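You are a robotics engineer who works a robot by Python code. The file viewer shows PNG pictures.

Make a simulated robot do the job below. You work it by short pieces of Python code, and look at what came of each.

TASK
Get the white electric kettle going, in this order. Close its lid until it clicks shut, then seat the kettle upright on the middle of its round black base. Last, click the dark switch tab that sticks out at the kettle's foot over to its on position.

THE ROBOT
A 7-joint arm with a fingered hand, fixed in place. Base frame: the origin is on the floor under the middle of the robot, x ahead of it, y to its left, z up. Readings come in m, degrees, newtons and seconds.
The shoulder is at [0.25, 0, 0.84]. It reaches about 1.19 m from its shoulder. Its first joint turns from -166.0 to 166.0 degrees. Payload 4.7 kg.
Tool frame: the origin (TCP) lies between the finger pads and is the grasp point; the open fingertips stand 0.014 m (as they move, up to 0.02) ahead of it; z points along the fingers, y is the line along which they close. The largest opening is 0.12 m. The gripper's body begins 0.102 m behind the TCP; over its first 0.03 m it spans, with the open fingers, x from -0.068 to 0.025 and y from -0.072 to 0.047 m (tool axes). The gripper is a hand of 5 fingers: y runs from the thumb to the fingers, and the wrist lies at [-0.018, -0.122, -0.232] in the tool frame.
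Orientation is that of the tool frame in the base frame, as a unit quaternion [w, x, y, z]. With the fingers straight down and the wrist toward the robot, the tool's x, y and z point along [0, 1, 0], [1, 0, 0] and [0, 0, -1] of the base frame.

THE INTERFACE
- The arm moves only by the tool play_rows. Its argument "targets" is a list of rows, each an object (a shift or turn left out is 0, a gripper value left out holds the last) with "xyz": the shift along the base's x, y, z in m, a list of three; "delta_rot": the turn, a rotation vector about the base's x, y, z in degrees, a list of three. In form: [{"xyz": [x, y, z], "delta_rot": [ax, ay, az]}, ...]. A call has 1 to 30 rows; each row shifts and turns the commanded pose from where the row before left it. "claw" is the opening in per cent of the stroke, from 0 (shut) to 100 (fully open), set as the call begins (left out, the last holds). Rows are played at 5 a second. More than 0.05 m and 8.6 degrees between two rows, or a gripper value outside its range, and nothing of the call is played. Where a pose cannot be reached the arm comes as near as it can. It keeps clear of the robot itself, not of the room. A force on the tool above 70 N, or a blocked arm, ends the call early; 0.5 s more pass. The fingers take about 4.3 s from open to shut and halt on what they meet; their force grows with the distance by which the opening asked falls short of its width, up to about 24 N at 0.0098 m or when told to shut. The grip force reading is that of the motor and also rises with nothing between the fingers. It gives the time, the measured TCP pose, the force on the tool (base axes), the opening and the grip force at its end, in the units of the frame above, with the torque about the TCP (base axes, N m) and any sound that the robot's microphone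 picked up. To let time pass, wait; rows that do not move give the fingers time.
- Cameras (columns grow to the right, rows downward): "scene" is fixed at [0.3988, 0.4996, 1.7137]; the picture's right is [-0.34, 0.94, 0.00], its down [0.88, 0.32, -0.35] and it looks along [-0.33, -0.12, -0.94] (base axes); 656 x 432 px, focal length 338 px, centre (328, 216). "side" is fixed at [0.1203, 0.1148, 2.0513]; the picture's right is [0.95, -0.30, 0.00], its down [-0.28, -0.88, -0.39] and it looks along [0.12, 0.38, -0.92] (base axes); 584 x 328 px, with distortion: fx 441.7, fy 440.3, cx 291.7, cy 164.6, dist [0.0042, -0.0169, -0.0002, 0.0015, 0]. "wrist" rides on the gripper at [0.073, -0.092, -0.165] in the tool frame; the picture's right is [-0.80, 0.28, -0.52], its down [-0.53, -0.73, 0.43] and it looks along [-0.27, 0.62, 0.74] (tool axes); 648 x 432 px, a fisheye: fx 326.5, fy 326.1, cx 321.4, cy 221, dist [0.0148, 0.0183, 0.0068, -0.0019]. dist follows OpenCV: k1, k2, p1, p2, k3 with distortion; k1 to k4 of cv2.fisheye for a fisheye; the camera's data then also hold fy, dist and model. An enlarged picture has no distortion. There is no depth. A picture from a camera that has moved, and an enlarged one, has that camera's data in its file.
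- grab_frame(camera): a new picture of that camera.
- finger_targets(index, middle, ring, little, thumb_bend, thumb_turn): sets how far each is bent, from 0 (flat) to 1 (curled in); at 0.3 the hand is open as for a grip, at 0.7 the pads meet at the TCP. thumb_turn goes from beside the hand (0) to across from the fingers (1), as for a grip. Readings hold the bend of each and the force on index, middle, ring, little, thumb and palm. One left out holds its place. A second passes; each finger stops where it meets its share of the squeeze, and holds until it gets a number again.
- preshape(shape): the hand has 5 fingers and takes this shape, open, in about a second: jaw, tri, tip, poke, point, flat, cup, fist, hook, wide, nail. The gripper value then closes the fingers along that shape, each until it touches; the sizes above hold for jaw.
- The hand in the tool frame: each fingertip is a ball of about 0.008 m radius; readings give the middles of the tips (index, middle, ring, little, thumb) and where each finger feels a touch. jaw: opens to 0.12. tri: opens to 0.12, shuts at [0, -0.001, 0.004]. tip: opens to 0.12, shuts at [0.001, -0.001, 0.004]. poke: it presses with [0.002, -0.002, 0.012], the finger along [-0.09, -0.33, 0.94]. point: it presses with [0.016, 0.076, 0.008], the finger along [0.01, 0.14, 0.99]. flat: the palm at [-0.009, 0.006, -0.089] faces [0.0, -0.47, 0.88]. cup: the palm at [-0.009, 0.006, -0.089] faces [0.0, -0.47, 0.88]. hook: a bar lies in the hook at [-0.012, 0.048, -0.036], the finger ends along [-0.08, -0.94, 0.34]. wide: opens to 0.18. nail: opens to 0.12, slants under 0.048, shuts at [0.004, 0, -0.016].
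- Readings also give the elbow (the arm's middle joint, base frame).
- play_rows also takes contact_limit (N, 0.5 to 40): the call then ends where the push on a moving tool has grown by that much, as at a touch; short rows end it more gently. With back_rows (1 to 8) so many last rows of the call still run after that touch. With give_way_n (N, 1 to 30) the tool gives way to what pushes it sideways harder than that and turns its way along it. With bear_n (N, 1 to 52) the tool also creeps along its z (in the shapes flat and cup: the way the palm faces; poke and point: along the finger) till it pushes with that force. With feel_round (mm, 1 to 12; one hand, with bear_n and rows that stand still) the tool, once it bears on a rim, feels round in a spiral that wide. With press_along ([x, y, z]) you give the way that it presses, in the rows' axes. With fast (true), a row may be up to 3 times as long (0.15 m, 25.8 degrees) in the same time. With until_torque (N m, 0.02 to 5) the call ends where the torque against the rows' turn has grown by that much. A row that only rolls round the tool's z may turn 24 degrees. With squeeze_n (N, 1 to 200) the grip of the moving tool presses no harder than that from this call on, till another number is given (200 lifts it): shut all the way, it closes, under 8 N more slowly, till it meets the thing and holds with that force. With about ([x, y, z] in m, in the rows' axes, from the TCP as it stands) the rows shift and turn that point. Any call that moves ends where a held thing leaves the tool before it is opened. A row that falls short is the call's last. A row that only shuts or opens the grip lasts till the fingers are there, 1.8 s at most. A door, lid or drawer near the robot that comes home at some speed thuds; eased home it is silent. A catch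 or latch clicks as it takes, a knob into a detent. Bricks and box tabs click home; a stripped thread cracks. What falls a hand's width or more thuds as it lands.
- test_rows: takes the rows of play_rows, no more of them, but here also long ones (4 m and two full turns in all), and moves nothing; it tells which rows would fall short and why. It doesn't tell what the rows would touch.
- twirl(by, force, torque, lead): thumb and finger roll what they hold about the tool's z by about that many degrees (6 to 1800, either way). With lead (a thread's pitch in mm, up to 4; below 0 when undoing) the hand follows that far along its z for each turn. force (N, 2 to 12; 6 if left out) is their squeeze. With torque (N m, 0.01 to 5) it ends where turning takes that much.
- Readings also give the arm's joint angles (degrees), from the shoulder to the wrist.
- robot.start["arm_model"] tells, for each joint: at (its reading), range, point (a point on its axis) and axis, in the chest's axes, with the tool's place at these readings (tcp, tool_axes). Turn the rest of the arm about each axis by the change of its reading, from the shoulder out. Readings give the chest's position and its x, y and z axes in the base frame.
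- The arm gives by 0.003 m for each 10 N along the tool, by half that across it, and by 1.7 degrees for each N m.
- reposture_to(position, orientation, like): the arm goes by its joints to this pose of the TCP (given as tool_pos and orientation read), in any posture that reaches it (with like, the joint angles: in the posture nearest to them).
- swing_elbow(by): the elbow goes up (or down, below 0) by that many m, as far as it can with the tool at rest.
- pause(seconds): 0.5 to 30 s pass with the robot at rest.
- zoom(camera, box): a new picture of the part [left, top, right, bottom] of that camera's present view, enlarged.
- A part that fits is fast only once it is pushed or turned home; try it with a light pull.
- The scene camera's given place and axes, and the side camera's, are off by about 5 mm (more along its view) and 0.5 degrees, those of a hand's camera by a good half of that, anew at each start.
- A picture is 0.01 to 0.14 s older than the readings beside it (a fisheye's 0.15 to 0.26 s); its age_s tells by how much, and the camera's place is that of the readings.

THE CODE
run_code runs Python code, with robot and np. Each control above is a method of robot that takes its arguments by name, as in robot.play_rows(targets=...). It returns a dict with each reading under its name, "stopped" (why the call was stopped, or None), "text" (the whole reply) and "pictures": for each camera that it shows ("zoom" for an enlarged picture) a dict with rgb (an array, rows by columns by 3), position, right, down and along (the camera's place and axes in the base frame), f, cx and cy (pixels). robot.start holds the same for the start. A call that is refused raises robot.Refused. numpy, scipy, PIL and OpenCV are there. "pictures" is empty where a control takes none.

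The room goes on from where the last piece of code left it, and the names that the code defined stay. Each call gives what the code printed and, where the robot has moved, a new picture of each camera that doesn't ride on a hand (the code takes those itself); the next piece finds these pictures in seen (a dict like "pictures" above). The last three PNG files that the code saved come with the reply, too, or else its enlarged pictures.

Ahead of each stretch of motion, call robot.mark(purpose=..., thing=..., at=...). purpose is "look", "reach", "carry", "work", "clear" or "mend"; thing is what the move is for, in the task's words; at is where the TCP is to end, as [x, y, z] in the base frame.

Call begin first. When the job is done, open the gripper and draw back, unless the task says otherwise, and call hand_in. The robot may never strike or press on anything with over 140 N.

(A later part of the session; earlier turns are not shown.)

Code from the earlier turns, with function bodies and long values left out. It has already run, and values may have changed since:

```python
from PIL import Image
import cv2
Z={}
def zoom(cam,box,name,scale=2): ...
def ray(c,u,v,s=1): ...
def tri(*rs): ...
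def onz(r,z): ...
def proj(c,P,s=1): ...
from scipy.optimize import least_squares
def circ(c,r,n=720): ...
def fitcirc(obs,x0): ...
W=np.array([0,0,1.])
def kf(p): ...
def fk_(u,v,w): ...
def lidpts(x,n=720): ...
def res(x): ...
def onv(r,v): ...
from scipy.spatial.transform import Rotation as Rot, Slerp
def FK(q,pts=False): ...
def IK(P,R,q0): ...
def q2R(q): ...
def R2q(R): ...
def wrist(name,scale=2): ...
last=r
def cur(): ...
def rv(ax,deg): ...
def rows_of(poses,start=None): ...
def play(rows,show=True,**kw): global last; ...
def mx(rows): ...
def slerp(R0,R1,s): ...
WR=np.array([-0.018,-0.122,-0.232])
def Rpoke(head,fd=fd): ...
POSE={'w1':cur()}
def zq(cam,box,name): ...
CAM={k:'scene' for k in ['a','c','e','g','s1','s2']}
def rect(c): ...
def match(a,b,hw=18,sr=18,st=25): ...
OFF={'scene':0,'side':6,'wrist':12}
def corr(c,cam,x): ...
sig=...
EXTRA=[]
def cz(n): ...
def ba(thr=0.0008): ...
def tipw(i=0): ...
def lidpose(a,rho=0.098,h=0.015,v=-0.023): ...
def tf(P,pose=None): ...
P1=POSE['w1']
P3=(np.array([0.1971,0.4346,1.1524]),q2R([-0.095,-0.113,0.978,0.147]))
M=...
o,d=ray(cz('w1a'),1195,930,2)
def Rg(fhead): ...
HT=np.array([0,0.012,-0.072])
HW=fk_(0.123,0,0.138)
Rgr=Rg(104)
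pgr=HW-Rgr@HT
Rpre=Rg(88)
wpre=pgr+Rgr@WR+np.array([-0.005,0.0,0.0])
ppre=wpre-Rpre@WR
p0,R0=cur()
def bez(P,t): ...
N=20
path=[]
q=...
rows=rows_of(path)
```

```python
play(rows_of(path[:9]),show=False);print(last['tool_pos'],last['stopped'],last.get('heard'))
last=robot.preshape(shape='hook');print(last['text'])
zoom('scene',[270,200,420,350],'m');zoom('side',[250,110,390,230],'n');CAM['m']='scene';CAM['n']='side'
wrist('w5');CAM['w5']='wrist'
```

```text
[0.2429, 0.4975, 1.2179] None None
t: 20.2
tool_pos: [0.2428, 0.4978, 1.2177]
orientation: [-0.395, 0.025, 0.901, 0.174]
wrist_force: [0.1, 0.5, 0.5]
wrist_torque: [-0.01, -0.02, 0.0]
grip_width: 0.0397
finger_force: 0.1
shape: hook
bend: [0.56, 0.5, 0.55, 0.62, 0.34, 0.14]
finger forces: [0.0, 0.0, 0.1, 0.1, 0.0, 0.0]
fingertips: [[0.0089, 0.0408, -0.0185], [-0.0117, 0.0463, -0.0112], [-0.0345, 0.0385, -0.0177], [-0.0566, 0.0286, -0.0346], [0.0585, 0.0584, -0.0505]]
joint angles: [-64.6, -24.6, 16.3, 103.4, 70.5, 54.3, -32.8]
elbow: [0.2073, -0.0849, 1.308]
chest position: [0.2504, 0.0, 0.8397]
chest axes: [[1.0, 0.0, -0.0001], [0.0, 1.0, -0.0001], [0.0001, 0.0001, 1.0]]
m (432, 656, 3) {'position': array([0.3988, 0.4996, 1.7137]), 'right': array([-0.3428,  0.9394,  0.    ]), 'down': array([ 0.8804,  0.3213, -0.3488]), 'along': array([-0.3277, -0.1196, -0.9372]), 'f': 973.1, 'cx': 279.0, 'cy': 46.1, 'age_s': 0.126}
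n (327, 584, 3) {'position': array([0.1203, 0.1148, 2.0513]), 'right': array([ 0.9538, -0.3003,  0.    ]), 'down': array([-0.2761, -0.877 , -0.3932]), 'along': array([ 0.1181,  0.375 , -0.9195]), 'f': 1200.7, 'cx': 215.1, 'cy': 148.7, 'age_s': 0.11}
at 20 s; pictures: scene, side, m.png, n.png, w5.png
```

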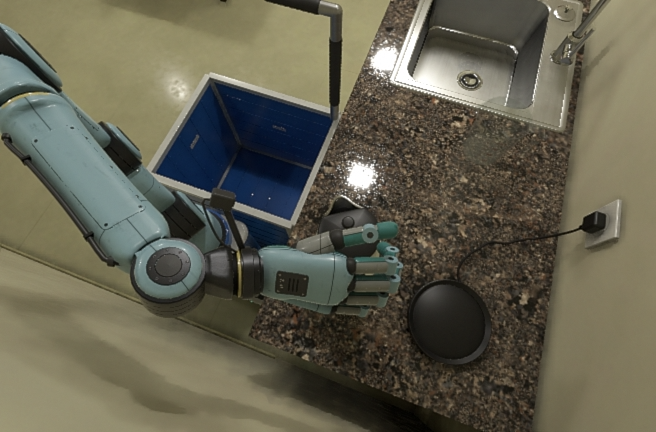

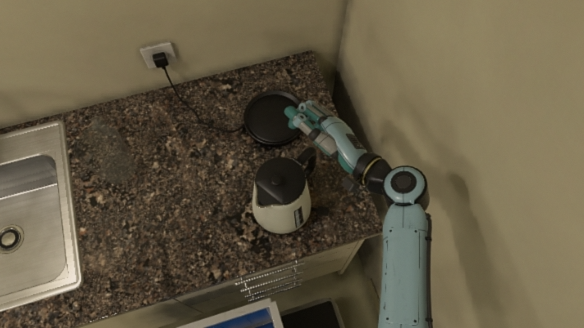

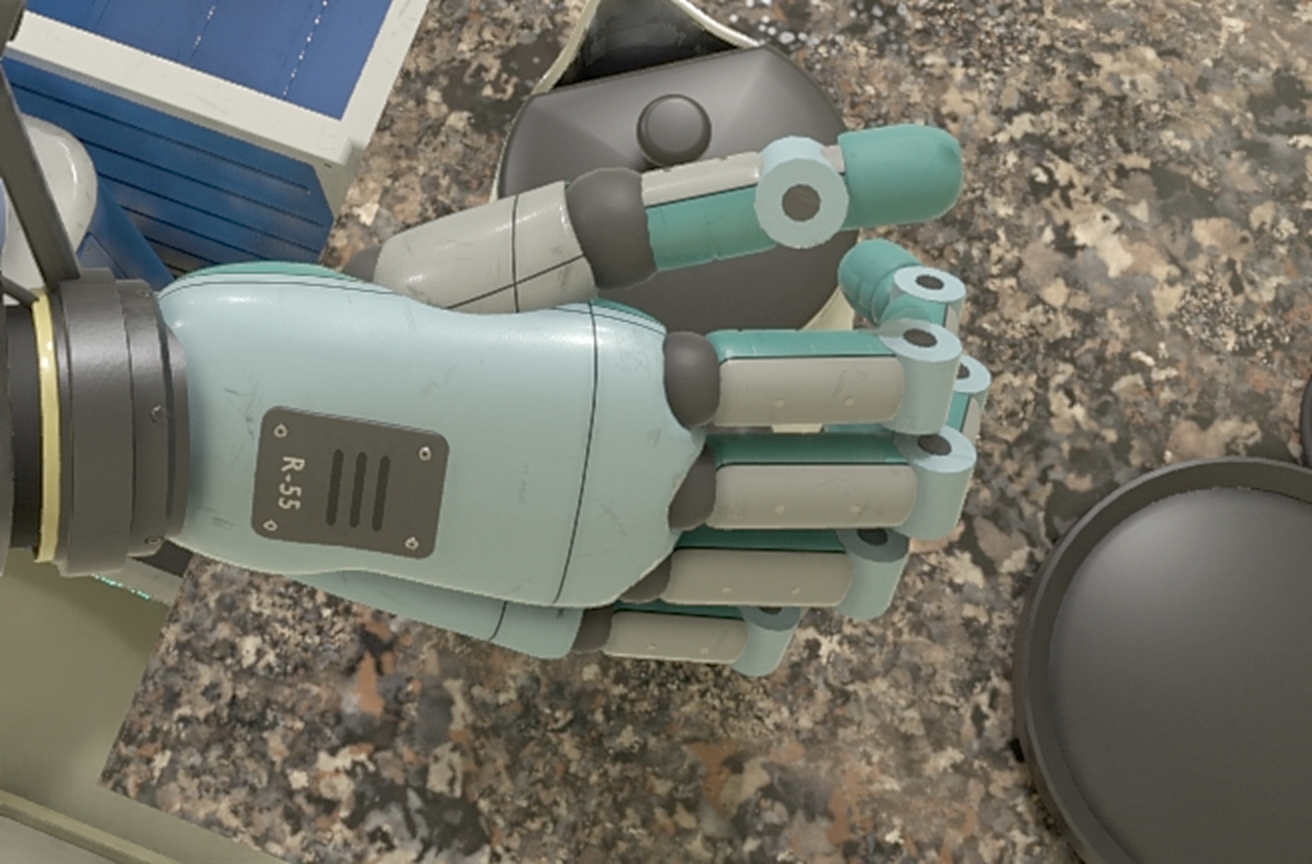

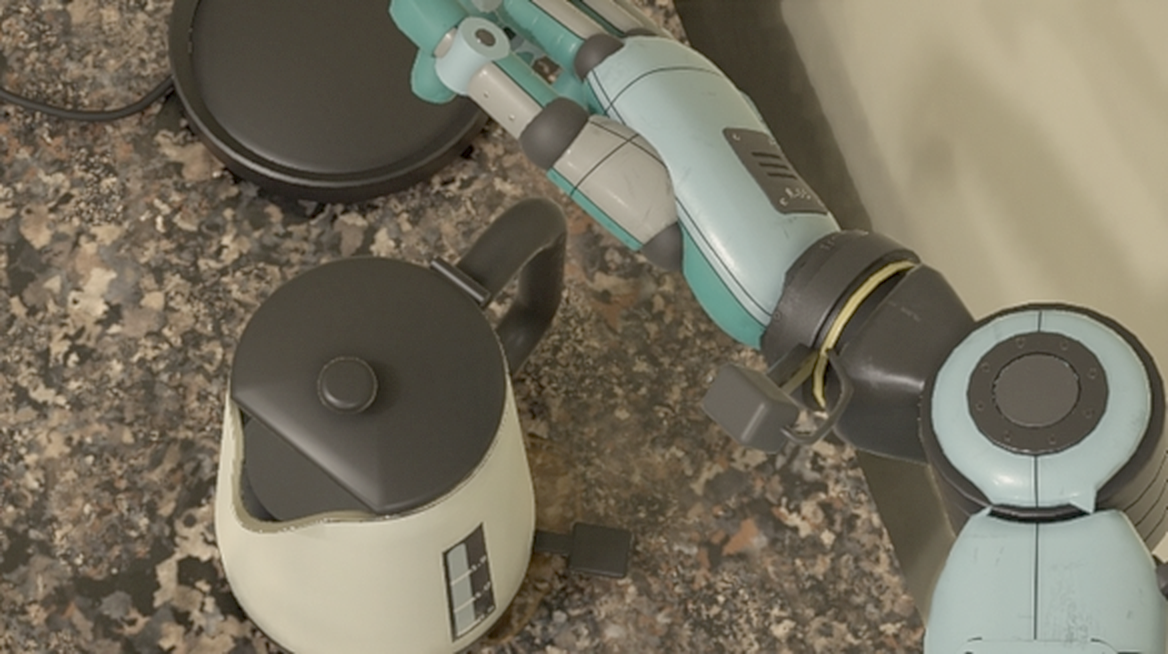

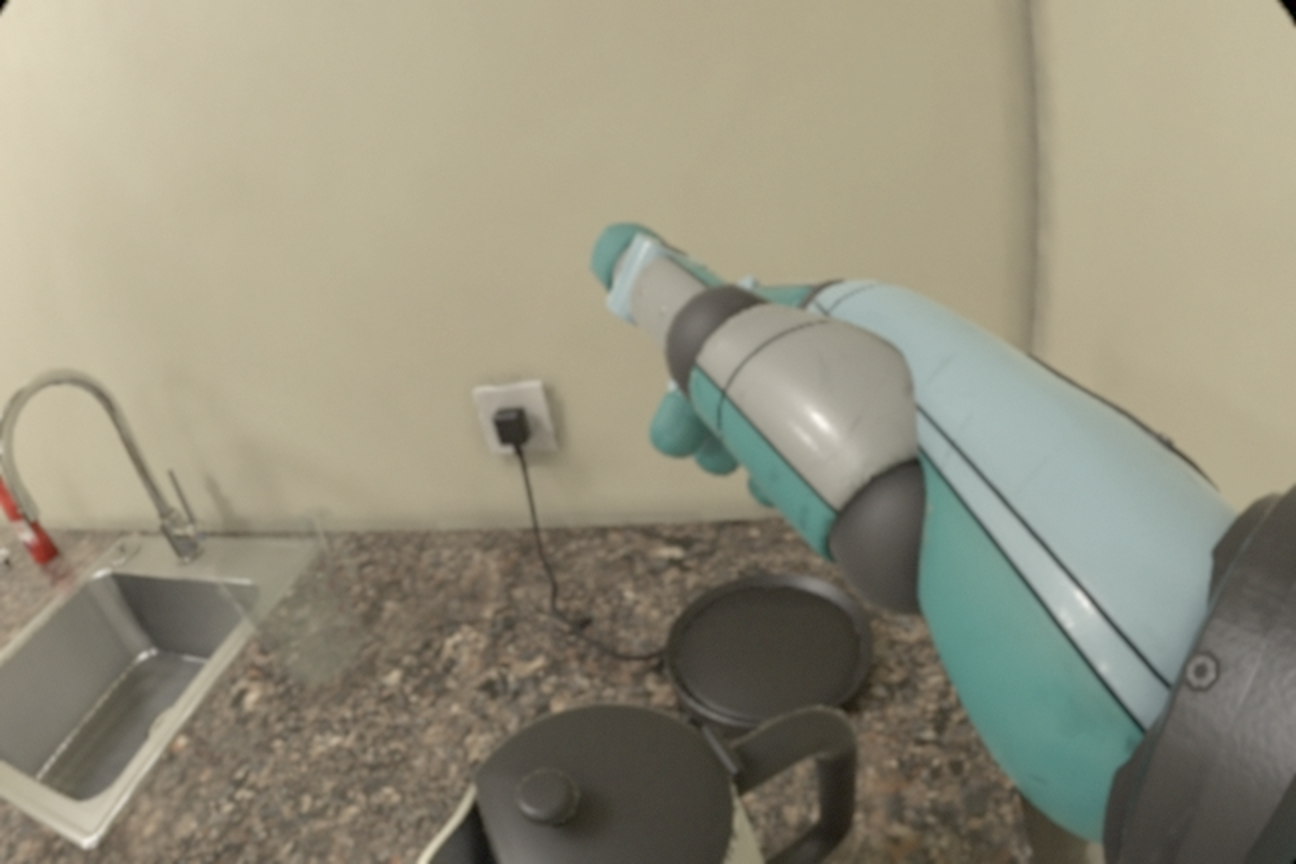

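```python
tM=tri(ray(cz('m'),610,228,2),ray(cz('n'),555,133,2),ray(cz('w5'),722,340,2));tC=tri(ray(cz('m'),390,295,2),ray(cz('n'),675,242,2),ray(cz('w5'),905,537,2))
print(tf(tM[0]),tM[1],tf(tC[0]),tC[1])
thM,thC=tf(tM[0]),tf(tC[0])
hl=np.array([(0.062,0.177),(0.095,0.177),(0.112,0.171),(0.122,0.155),(0.123,0.11),(0.123,0.066),(0.116,0.05),(0.103,0.042),(0.078,0.037)])
hp=np.concatenate([np.linspace(a,b,12) for a,b in zip(hl,hl[1:])])
HP=np.concatenate([np.c_[hp[:,0],np.full(len(hp),v),hp[:,1]] for v in (-0.004,0.004)])
def dist_k(P):
    k=kf(P);r=np.hypot(k[0],k[1]);rb=np.interp(k[2],[0,0.05,0.11,0.163,0.2],[0.079,0.078,0.073,0.066,0.06])
    db=np.hypot(max(r-rb,0),max(k[2]-0.205,0)) if (r>rb or k[2]>0.205) else r-rb
    return db,np.linalg.norm(HP-k,axis=1).min()-0.009
fv=np.array([0,0.883,0.469]);nv=np.array([0,-0.469,0.883]);PALM=np.array([0,0.006,-0.089])
def hand():
    S=[]
    for x in np.linspace(-0.055,0.01,5):
        for f in np.linspace(-0.07,0.015,6): S.append(('palm',PALM+[x,0,0]+f*fv-0.016*nv,0.016))
    for i,t in enumerate(last['fingertips']): S.append(('tip%d'%i,np.array(t),0.009))
    for s in np.linspace(0,1,5): S.append(('thumb',thC+(thM-thC)*s,0.016-0.003*s))
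    S.append(('thenar',PALM+[-0.005,0,0]-0.06*fv-0.008*nv,0.02))
    S.append(('cam',np.array([0.078,-0.1,-0.175]),0.025))
    return S
def clear(p,R):
    d=[(n,)+tuple(np.array(dist_k(p+R@c))-r) for n,c,r in hand()]
    a=min(d,key=lambda t:t[1]);b=min(d,key=lambda t:t[2]);return 'body %s %.3f handle %s %.3f'%(a[0],a[1],b[0],b[2])
for i in range(9,20): print(i,clear(*path[i]))
print(clear(pgr,Rgr))
zoom('wrist',[320,275,445,375],'w5a');CAM['w5a']='wrist'
zoom('wrist',[340,335,440,432],'w5b');CAM['w5b']='wrist'
def overlay(n,PP,col=(255,0,0)):
    im=np.array(Image.open(n+'.png'))
    for u,v in proj(cz(n),PP,2):
        if abs(u)<5000 and abs(v)<5000: cv2.circle(im,(int(round(u)),int(round(v))),2,col,-1)
    Image.fromarray(im).save(n+'o.png')
HO=np.array([fk_(u,v,w) for u,w in hp[::3] for v in (-0.0125,0.0125)])
overlay('w5b',HO);overlay('n',HO);Image.open('w5a.png').save('w5a2.png')
```

```text
[ 0.0354  0.005  -0.0875] [0.0002, 0.0002, 0.0001] [ 0.0068 -0.0361 -0.1113] [0.0024, 0.0019, 0.0005]
9 body tip3 0.098 handle tip3 0.098
10 body tip3 0.099 handle tip3 0.092
11 body tip3 0.100 handle tip3 0.083
12 body tip3 0.101 handle tip3 0.072
13 body tip3 0.102 handle tip3 0.061
14 body thenar 0.102 handle tip3 0.052
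15 body thumb 0.094 handle tip3 0.044
16 body thumb 0.089 handle tip3 0.043
17 body thenar 0.086 handle tip3 0.044
18 body thenar 0.082 handle thumb 0.037
19 body thenar 0.078 handle thumb 0.032
body tip3 0.032 handle thumb -0.003
w5a (648, 648, 3) {'position': array([0.2917, 0.349 , 1.3458]), 'right': array([ 0.9727,  0.1601, -0.168 ]), 'down': array([-0.0682, -0.4946, -0.8665]), 'along': array([-0.2218,  0.8543, -0.4702]), 'f': 1496.8, 'cx': 6.5, 'cy': -201.1, 'age_s': 0.181}
w5b (648, 648, 3) {'position': array([0.2917, 0.349 , 1.3458]), 'right': array([ 0.9727,  0.1601, -0.168 ]), 'down': array([-0.0682, -0.4946, -0.8665]), 'along': array([-0.2218,  0.8543, -0.4702]), 'f': 1546.3, 'cx': -62.0, 'cy': -563.2, 'age_s': 0.181}
at 20 s; pictures: w5bo.png, no.png, w5a2.png
```

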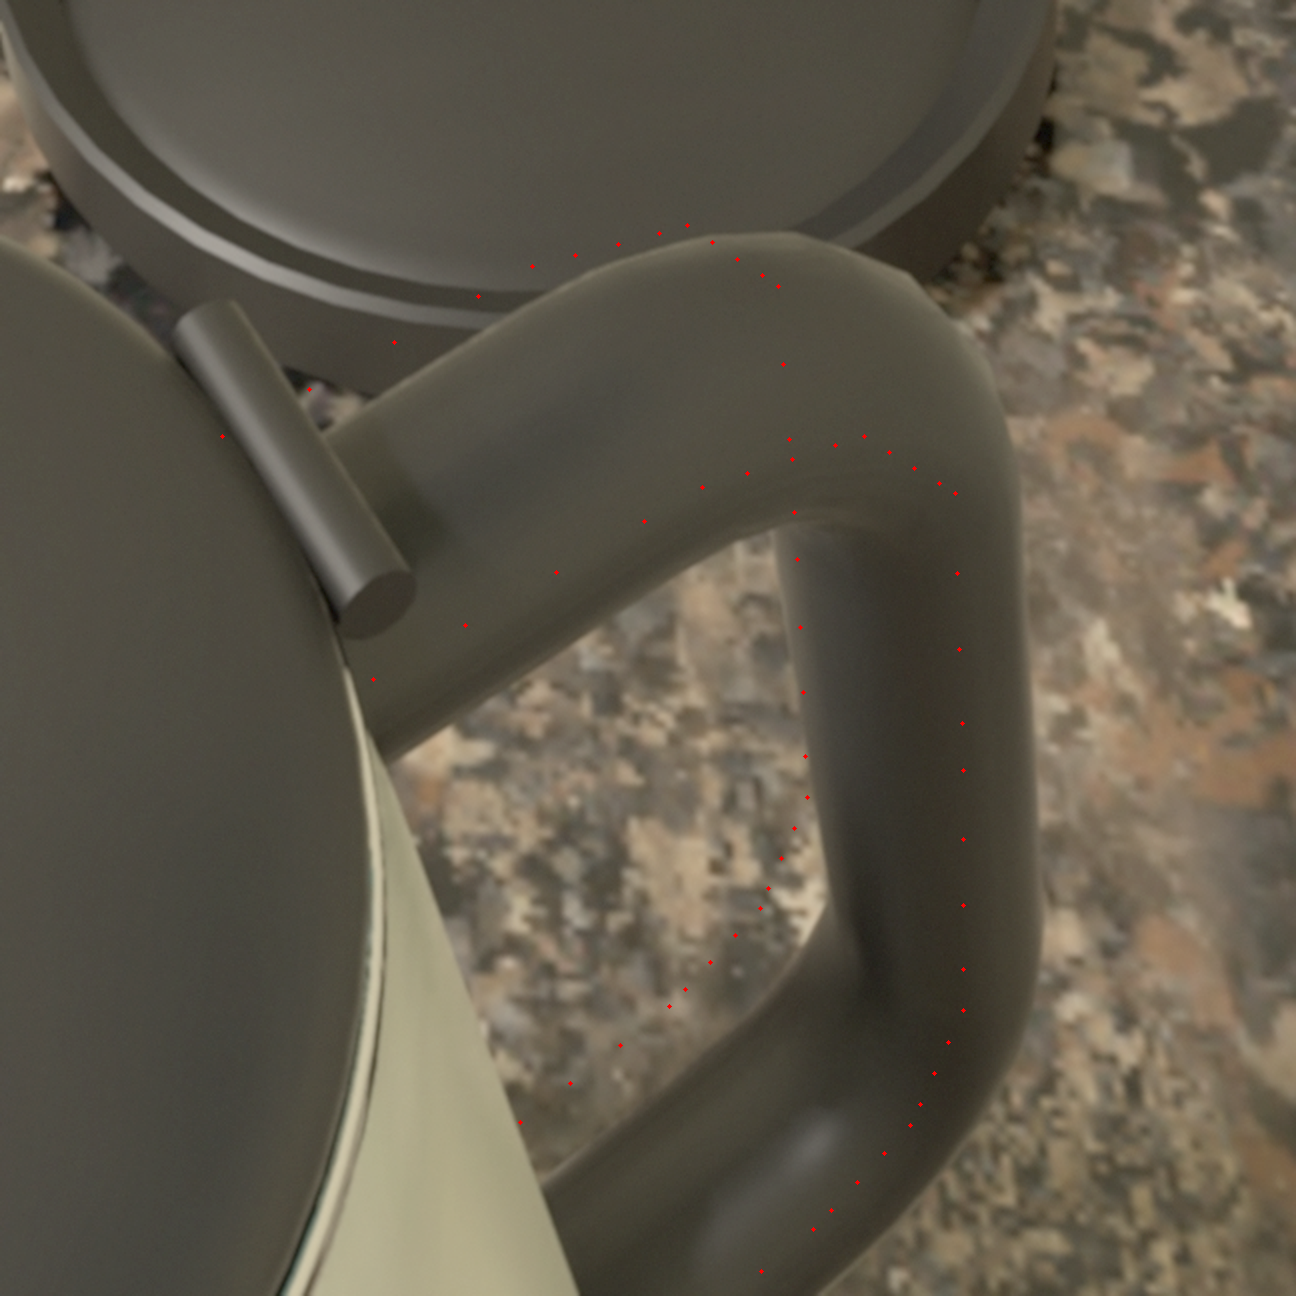

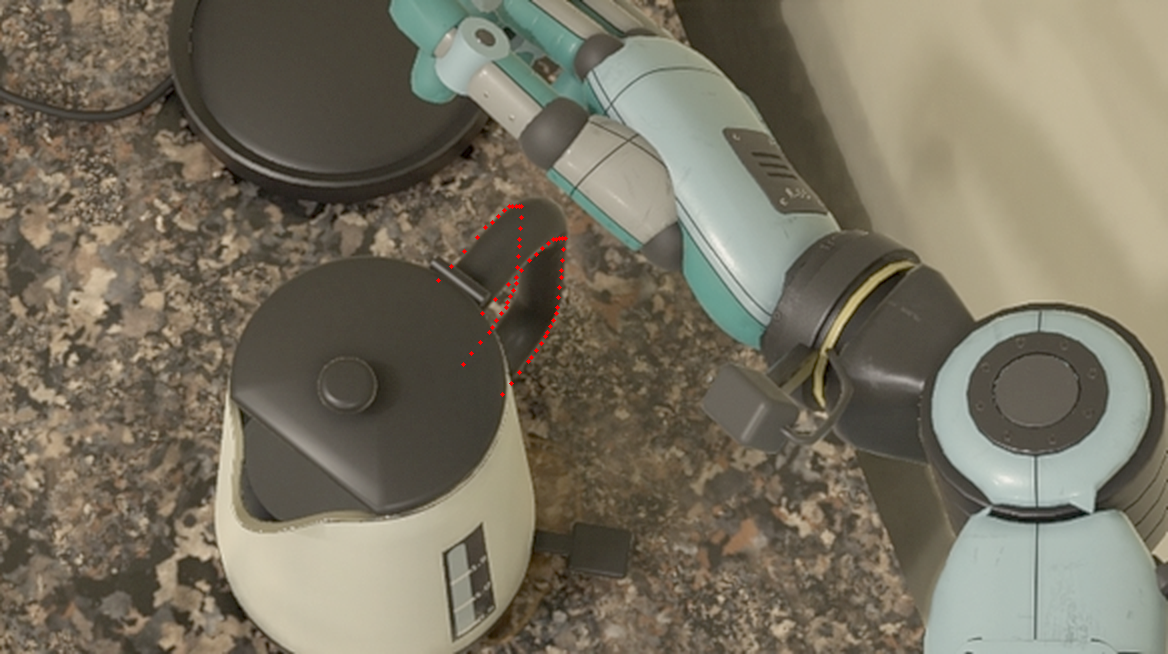

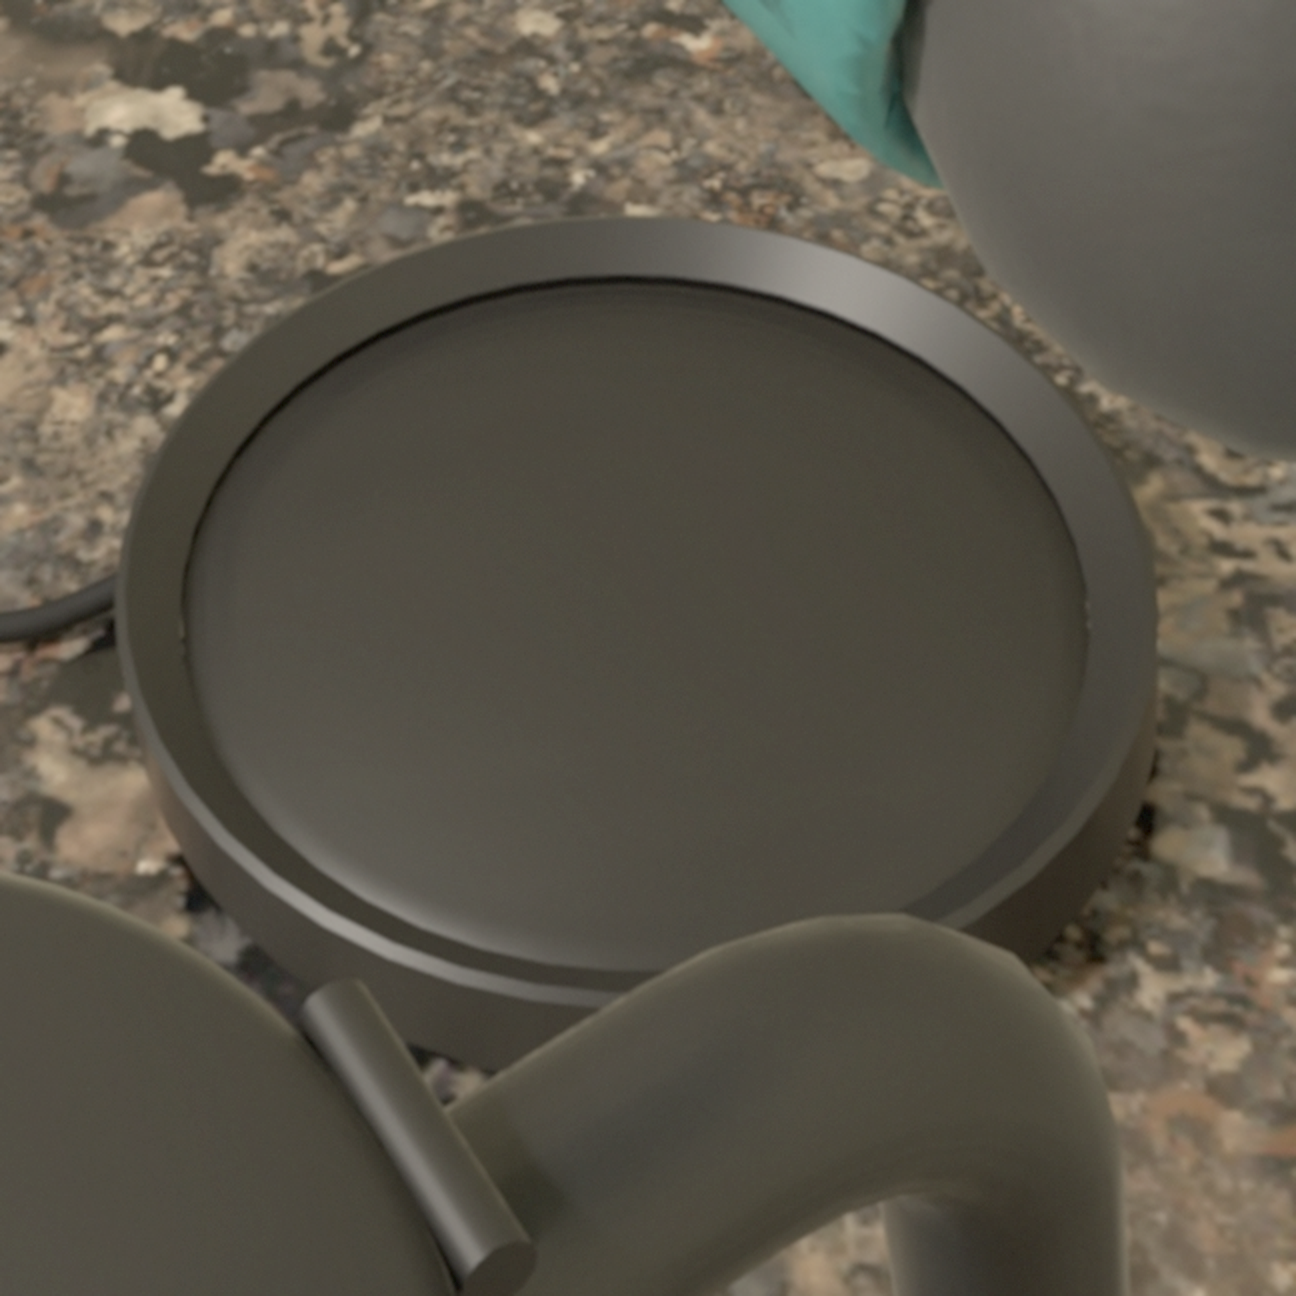

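```python
zq('wrist',[90,270,330,425],'w5c');CAM['w5c']='wrist'
zq('wrist',[300,255,470,400],'w5d');CAM['w5d']='wrist'
for b in ['w5c','w5d']:
    for a in ['s1','s2','d1','d2','d3']:
        m=match(a,b);M+=m;print(a,b,len(m),end='; ')
VIEWS=['w1','w3','w5']
def corr(c,cam,x,n=None):
    o=OFF[cam];Rm=np.stack([c['right'],c['down'],c['along']],1);e=x[o:o+6].copy()
    if cam=='wrist':
        for i,v in enumerate(VIEWS):
            if np.linalg.norm(Z[v]['position']-c['position'])<1e-3 and len(x)>=25+6*i: e+=x[19+6*i:25+6*i]
    R2=Rm@Rot.from_rotvec(e[3:]).as_matrix()
    d=dict(c);d['position']=c['position']+Rm@e[:3];d['right'],d['down'],d['along']=R2.T;d['dR']=R2@np.linalg.inv(Rm)
    return d
def ba(thr=0.0008):
    nvw=len(VIEWS);sv=np.tile([.0006]*3+[np.radians(.12)]*3,nvw)
    x=np.r_[np.zeros(18),0.91,np.zeros(6*nvw)]
    def tr(a,b,P,x):
        c=corr(Z[a],CAM[a],x);d=(P-Z[a]['position'])@c['dR'].T
        Q=c['position']+d*((x[18]-c['position'][2])/d[:,2])[:,None]
        c=corr(Z[b],CAM[b],x);d=(Q-c['position'])@np.linalg.inv(c['dR']).T
        return Z[b]['position']+d*((0.9-Z[b]['position'][2])/d[:,2])[:,None]
    grp={}
    for a,b,p,q in M: grp.setdefault((a,b),[]).append((p,q))
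    grp={k:np.array(v) for k,v in grp.items()}
    for it in range(2):
        def res(x):
            o=[x[:18]/sig,[(x[18]-0.9)/0.02],x[19:]/sv]
            for n,P,uv,sg in EXTRA: o.append((proj(corr(Z[n],CAM[n],x),P,2)[0]-uv)/sg)
            for (a,b),v in grp.items(): o.append(((tr(a,b,v[:,0],x)-v[:,1])[:,:2]/0.001).ravel())
            return np.concatenate(o)
        s=least_squares(res,x,x_scale=np.r_[sig,0.01,sv],loss='soft_l1' if it==0 else 'linear',f_scale=2);x=s.x
        grp={k:v[np.linalg.norm(tr(*k,v[:,0],x)-v[:,1],axis=1)<thr] for k,v in grp.items()}
    ne=2*len(EXTRA);k=len(x)
    print('\n',x[:18].reshape(3,6),x[18],x[19:].reshape(-1,6),'n',sum(len(v) for v in grp.values()),'rms',np.sqrt(np.mean(s.fun[k+ne:]**2)),'mm', 'sd z',np.sqrt(np.linalg.inv(s.jac.T@s.jac)[18,18]),s.fun[k:k+ne])
    return x
XC=ba()
rim=fitcirc([(cz('a'),[(408,290),(420,220),(420,365),(455,420),(828,280),(805,205),(760,145)]),(cz('b'),[(530,163),(450,182),(400,228),(375,290),(680,295),(660,232),(660,375),(610,425)]),(cz('w1a'),[(430,886),(250,913),(560,898),(708,1030),(660,1120),(560,1185)])],[0.2,0.46,1.1,0.06]);print(rim)
K0=np.array([rim[0][0],rim[0][1],XC[18]])
hA=tri(ray(cz('n'),486,301,2),ray(cz('w5b'),378,604,2),ray(cz('k'),597,536,2));hB=tri(ray(cz('n'),434,262,2),ray(cz('w5b'),208,328,2),ray(cz('k'),688,515,2));print(hA,hB,kf(hA[0]),kf(hB[0]))
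print('spout',kf(tri(ray(cz('a'),555,37,2),ray(cz('w3a'),208,410,2))[0]))
kn=tri(ray(cz('m'),674,127,2),ray(cz('n'),348,381,2),ray(cz('w5'),546,793,2));print('knob',kn,kf(kn[0]))
bi=fitcirc([(cz('c'),[(610,121),(740,149),(850,229),(920,335),(946,460),(920,600),(830,700),(690,735),(520,684),(410,570),(357,400),(385,250),(470,160)]),(cz('d'),[(540,96),(650,122),(710,190),(724,245),(450,122),(390,185),(372,250),(405,345),(470,391)]),(cz('w5a'),[(640,277),(400,325),(240,447),(183,620),(240,797),(400,922),(620,971),(1000,830),(1088,620),(1020,435),(850,320)])],[0.3,0.75,0.9,0.08]);print('base inner',bi)
bo=fitcirc([(cz('c'),[(610,77),(996,460),(700,779),(316,400),(850,163),(950,285),(940,660),(460,115),(350,225),(500,716)]),(cz('d'),[(545,68),(748,240),(347,245),(680,116),(420,110),(470,410),(530,421),(700,355)]),(cz('w5a'),[(640,216),(350,277),(160,450),(116,620),(180,805),(400,966),(560,1004),(1060,848),(1158,620),(1100,445),(900,272)])],[0.3,0.75,0.9,0.09]);print('base outer',bo)
print('kettle foot',[np.hypot(*kf(onz(ray(cz('w1b'),*p,2),K0[2]))[:2]) for p in [(408,470),(380,705),(300,885),(150,1110),(10,1280),(375,270)]])
HO=np.array([fk_(u,v,w) for u,w in hp[::3] for v in (-0.0125,0.0125)])
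overlay('w5b',HO);overlay('g',HO);overlay('w1a',HO)
```

```text
s1 w5c 30; s2 w5c 116; d1 w5c 43; d2 w5c 22; d3 w5c 122; s1 w5d 47; s2 w5d 1; d1 w5d 49; d2 w5d 0; d3 w5d 11; 
 [[ 0.0035  0.0031  0.0088 -0.0009 -0.005   0.0023]
 [ 0.0004  0.0015  0.0015  0.0039  0.0037 -0.0012]
 [ 0.0005  0.0007 -0.0023 -0.0009  0.0029  0.003 ]] 0.9119016122911708 [[-0.0004  0.0006  0.0006 -0.0043  0.0032  0.0005]
 [ 0.0005 -0.0002 -0.0006  0.0014 -0.0015  0.0002]
 [-0.0001 -0.0004 -0.0001  0.0027 -0.001   0.    ]] n 1405 rms 0.10459749496130163 mm sd z 0.0017768941292720716 [-1.366   0.1077 -0.5943  0.0173 -0.9135 -0.3   ]
(array([0.2095, 0.472 , 1.1054, 0.0594]), np.float64(0.0019386615474857594))
(array([0.2679, 0.4938, 1.1073]), [0.0012, 0.0005, 0.0007]) (array([0.2528, 0.5171, 1.108 ]), [0.0005, 0.0004, 0.0002]) [ 0.0608 -0.0139  0.1954] [0.061  0.0139 0.1961]
spout [-0.0799  0.0022  0.1908]
knob (array([0.199 , 0.4649, 1.1354]), [0.0005, 0.0004, 0.0002]) [-0.0127 -0.0003  0.2234]
base inner (array([0.2675, 0.7342, 0.9258, 0.0787]), np.float64(0.0019306272639127153))
base outer (array([0.2671, 0.7327, 0.9335, 0.0893]), np.float64(0.0023213554182429236))
kettle foot [np.float64(0.07673826613321359), np.float64(0.07651497248377782), np.float64(0.07566160378663918), np.float64(0.07544621565276878), np.float64(0.07673841915982009), np.float64(0.07713318904386553)]
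at 20 s; pictures: w5bo.png, go.png, w1ao.png
```

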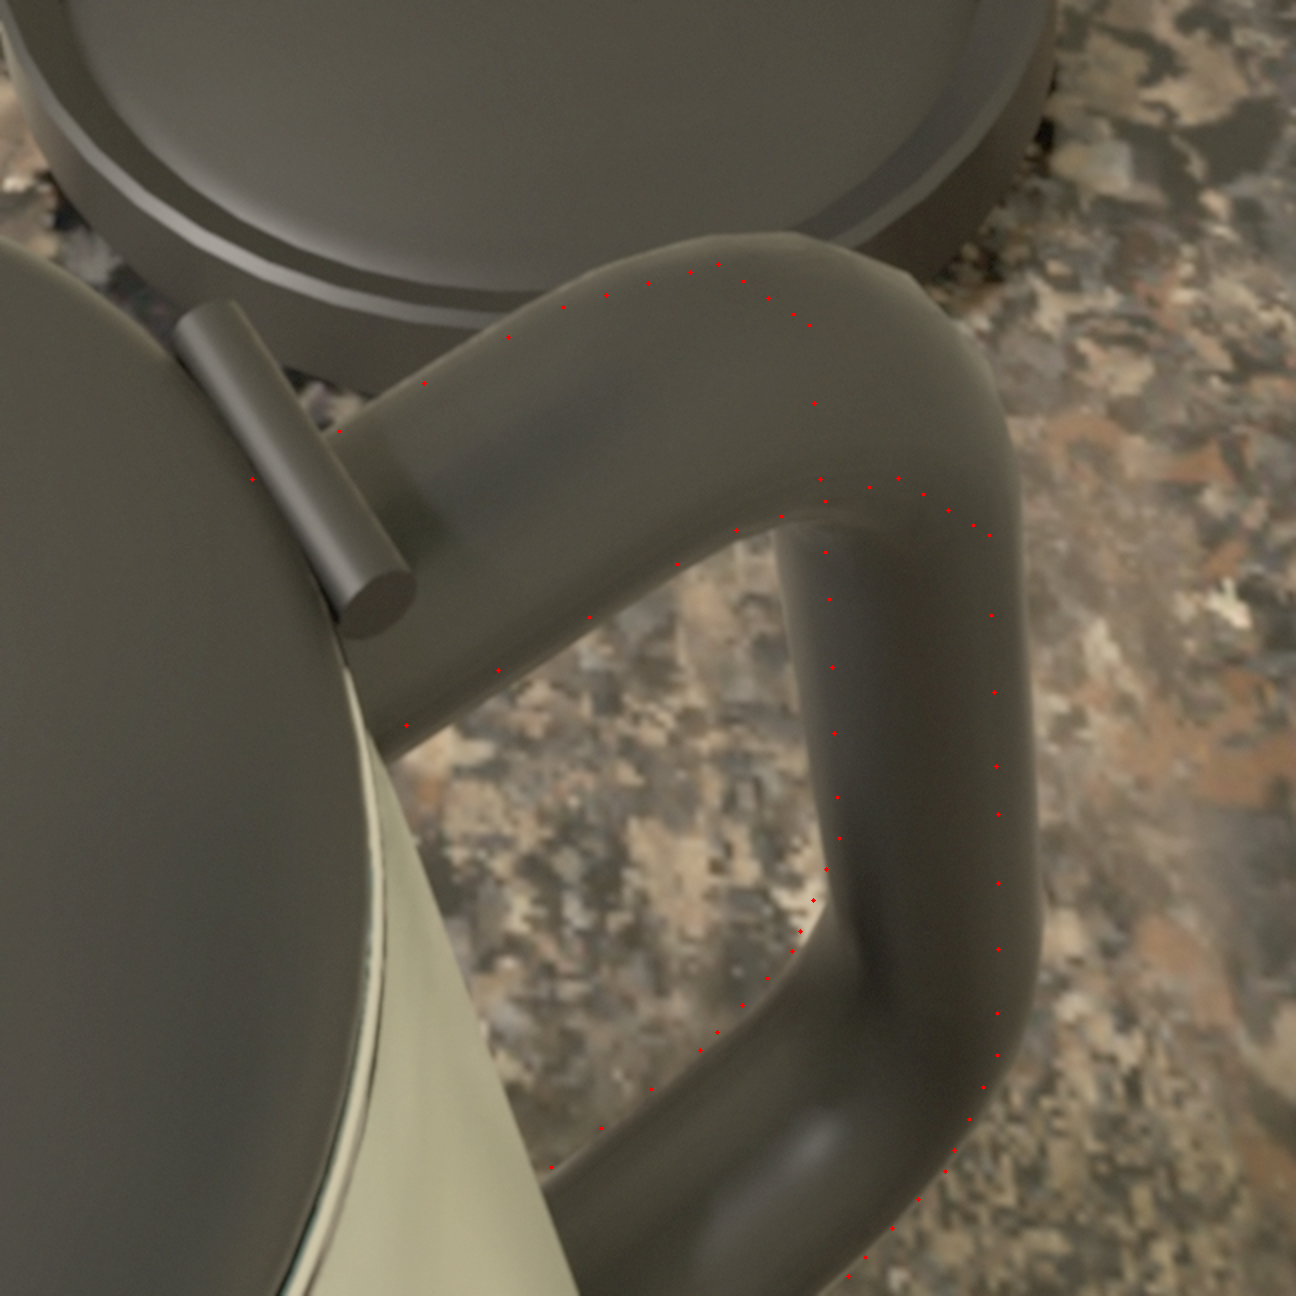

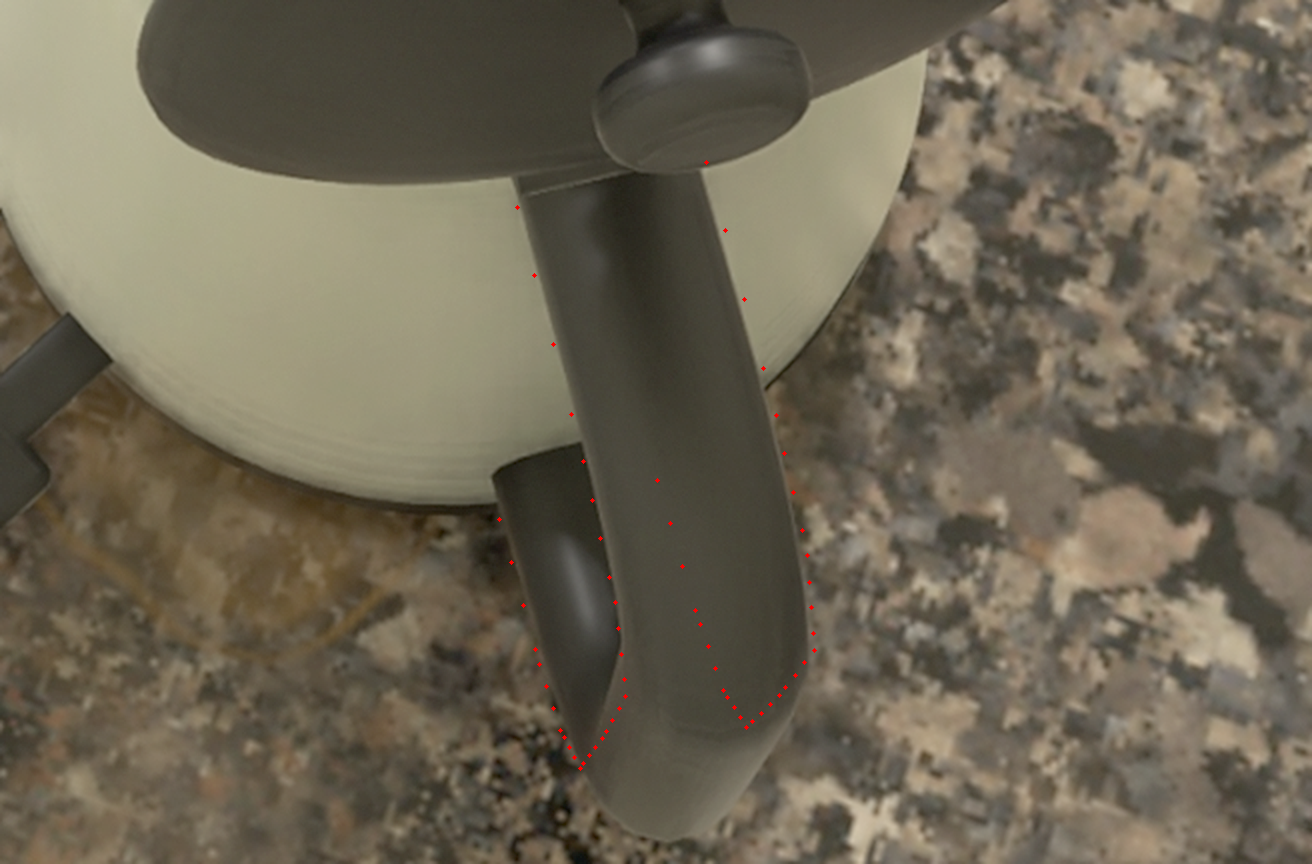

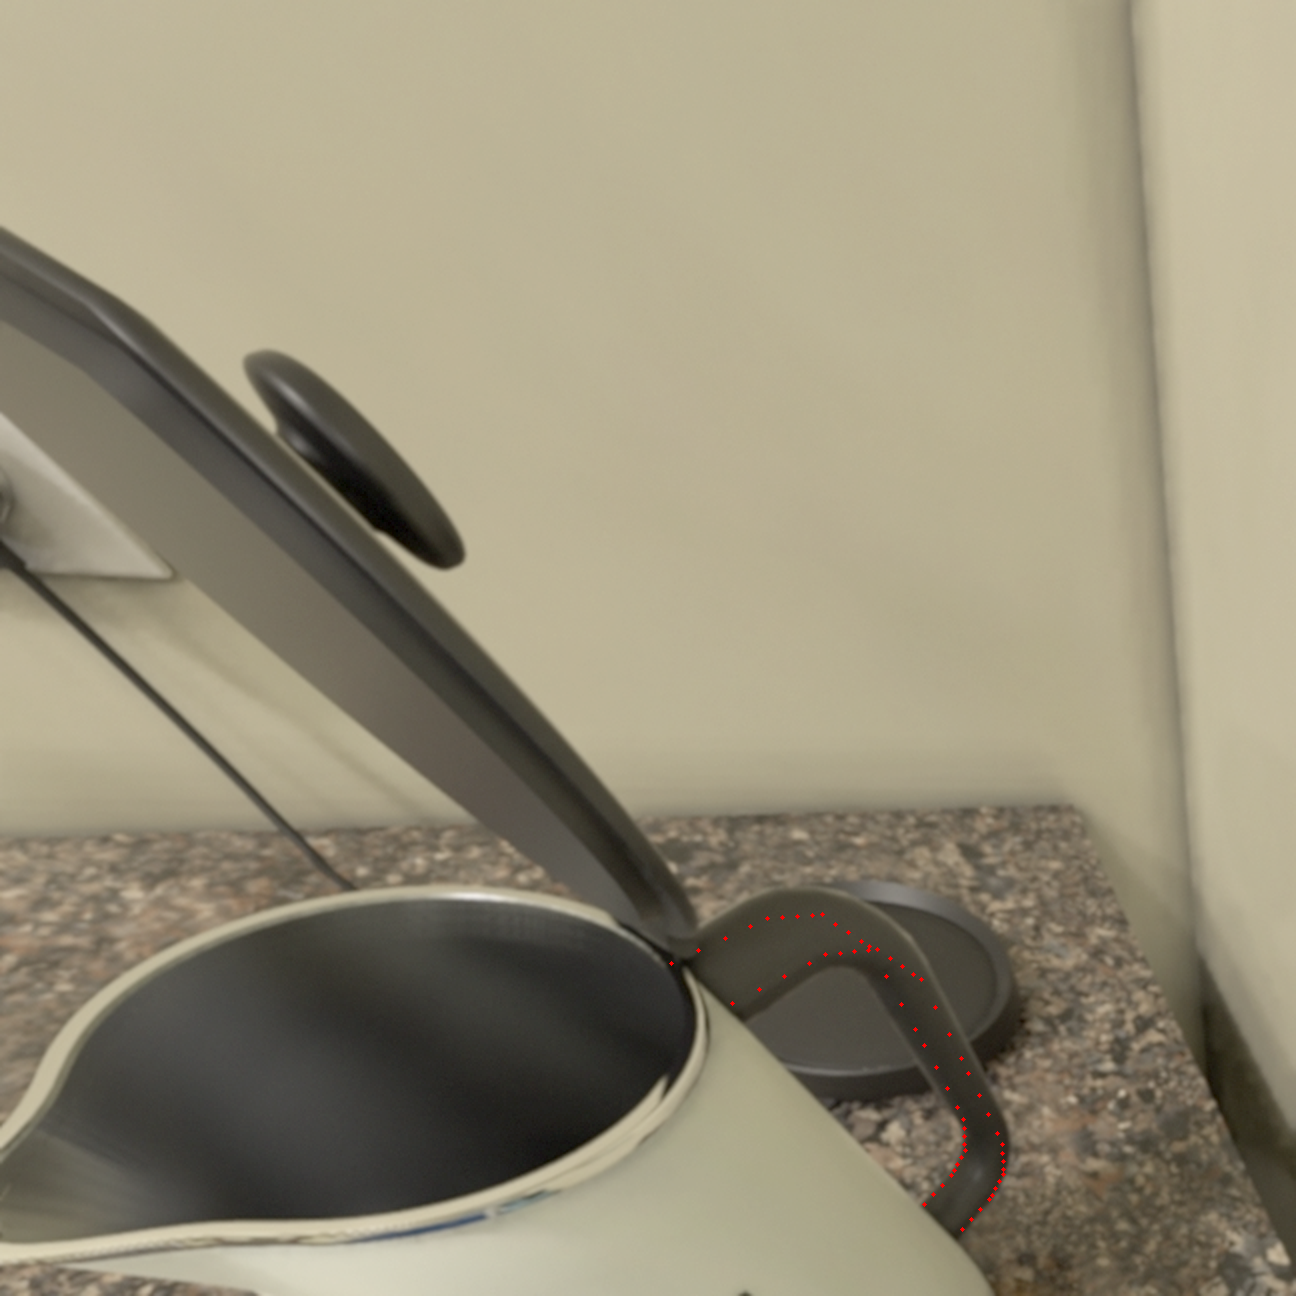

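```python
BC=np.array([0.2673,0.7335,0.925])
HT=np.array([0,0.014,-0.069]);HW=fk_(0.122,0,0.138)
Rgr=Rg(107);pgr=HW-Rgr@HT;print('wrist',pgr+Rgr@WR)
Rn=Rg(102);pn=pgr+Rgr@WR-Rn@WR
p0,R0=cur();pp=[]
N=14
for i in range(1,N+1):
    t=i/N;s=0.5*t+0.5*(1-np.cos(np.pi*t))/2
    Ra=slerp(R0,Rg(86),s);Rb=slerp(Rg(86),Rn,s);R=slerp(Ra,Rb,s)
    w=bez([p0+R0@WR,[0.445,0.35,1.22],[0.44,0.378,1.04],pn+Rn@WR],s)
    pp.append((w-R@WR,R));print(i,w,clear(*pp[-1]))
rows=rows_of(pp);print(mx(rows),clear(pgr,Rgr))
```

```text
wrist [0.4455 0.3744 1.0319]
1 [0.4021 0.3129 1.302 ] body tip3 0.092 handle tip3 0.096
2 [0.4088 0.3194 1.2849] body tip3 0.089 handle tip3 0.087
3 [0.4159 0.327  1.2629] body tip3 0.085 handle tip3 0.076
4 [0.4227 0.3351 1.2362] body tip3 0.082 handle tip3 0.061
5 [0.4286 0.3433 1.2058] body tip3 0.082 handle tip3 0.046
6 [0.4335 0.3512 1.1733] body tip2 0.086 handle tip3 0.034
7 [0.4371 0.3583 1.1408] body thumb 0.081 handle tip3 0.026
8 [0.4396 0.3642 1.1104] body thumb 0.078 handle tip3 0.026
9 [0.4413 0.3687 1.0841] body thumb 0.077 handle tip3 0.026
10 [0.4425 0.3719 1.0632] body thumb 0.074 handle tip3 0.025
11 [0.4434 0.3737 1.0482] body tip3 0.068 handle tip3 0.023
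12 [0.4441 0.3746 1.0388] body tip3 0.062 handle thumb 0.018
13 [0.4449 0.3747 1.0338] body tip3 0.055 handle thumb 0.014
14 [0.4455 0.3744 1.0319] body tip3 0.050 handle thumb 0.011
(14, np.float64(0.02275936487534954), np.float64(5.428403716707803)) body tip3 0.029 handle thumb -0.000
at 20 s; pictures: none, as the robot has not moved
```

```python
robot.mark(purpose="reach",thing="kettle handle",at=list(map(float,pgr)))
play(rows,show=False);print(last['tool_pos'],last['wrist_force'],last['stopped'])
p0,R0=cur()
play(rows_of([(p0+(pgr-p0)*s,slerp(R0,Rgr,s)) for s in (0.25,0.5,0.7,0.87,1)]),contact_limit=3)
print('handle in tool',tf(HW))
zoom('scene',[280,190,420,350],'o');zoom('side',[250,120,380,240],'p');CAM['o']='scene';CAM['p']='side'
wrist('w6');CAM['w6']='wrist';POSE['w6']=cur()
```

```text
[0.2567, 0.556, 1.0499] [-0.1, 0.3, -0.2] None
t: 25.4
tool_pos: [0.2415, 0.5401, 1.0475]
orientation: [0.705, -0.069, -0.703, -0.067]
wrist_force: [1.4, 0.5, 0.8]
wrist_torque: [0.01, -0.01, 0.01]
grip_width: 0.0398
finger_force: 0.1
shape: hook
bend: [0.59, 0.52, 0.58, 0.67, 0.76, 0.13]
finger forces: [0.1, 0.0, 0.1, 0.0, 1.4, 0.1]
fingertips: [[0.0102, 0.04, -0.0191], [-0.0115, 0.045, -0.012], [-0.0349, 0.0368, -0.0191], [-0.0556, 0.0262, -0.0353], [0.0593, 0.0569, -0.0494]]
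touch: [-, -, -, -, [0.0352, 0.0128, -0.0705]]
joint angles: [-62.3, -13.6, 35.4, 110.0, 103.9, 75.0, -43.5]
elbow: [0.2846, 0.0651, 1.2863]
joints allow a turn about the tool's z of: [140.0, -70.0]
chest position: [0.2504, 0.0, 0.8397]
chest axes: [[1.0, 0.0, -0.0001], [0.0, 1.0, -0.0001], [0.0001, 0.0001, 1.0]]
stopped in row 5: the force on the tool changed by as much as was asked; the commanded pose now lies on the row's line, as far along as the tool got
handle in tool [ 0.0026  0.0123 -0.0688]
o (432, 656, 3) {'position': array([0.3988, 0.4996, 1.7137]), 'right': array([-0.3428,  0.9394,  0.    ]), 'down': array([ 0.8804,  0.3213, -0.3488]), 'along': array([-0.3277, -0.1196, -0.9372]), 'f': 912.3, 'cx': 268.6, 'cy': 70.2, 'age_s': 0.129}
p (327, 584, 3) {'position': array([0.1203, 0.1148, 2.0513]), 'right': array([ 0.9538, -0.3003,  0.    ]), 'down': array([-0.2761, -0.877 , -0.3932]), 'along': array([ 0.1181,  0.375 , -0.9195]), 'f': 1200.7, 'cx': 228.8, 'cy': 121.5, 'age_s': 0.112}
at 25 s; pictures: scene, side, o.png, p.png, w6.png
```

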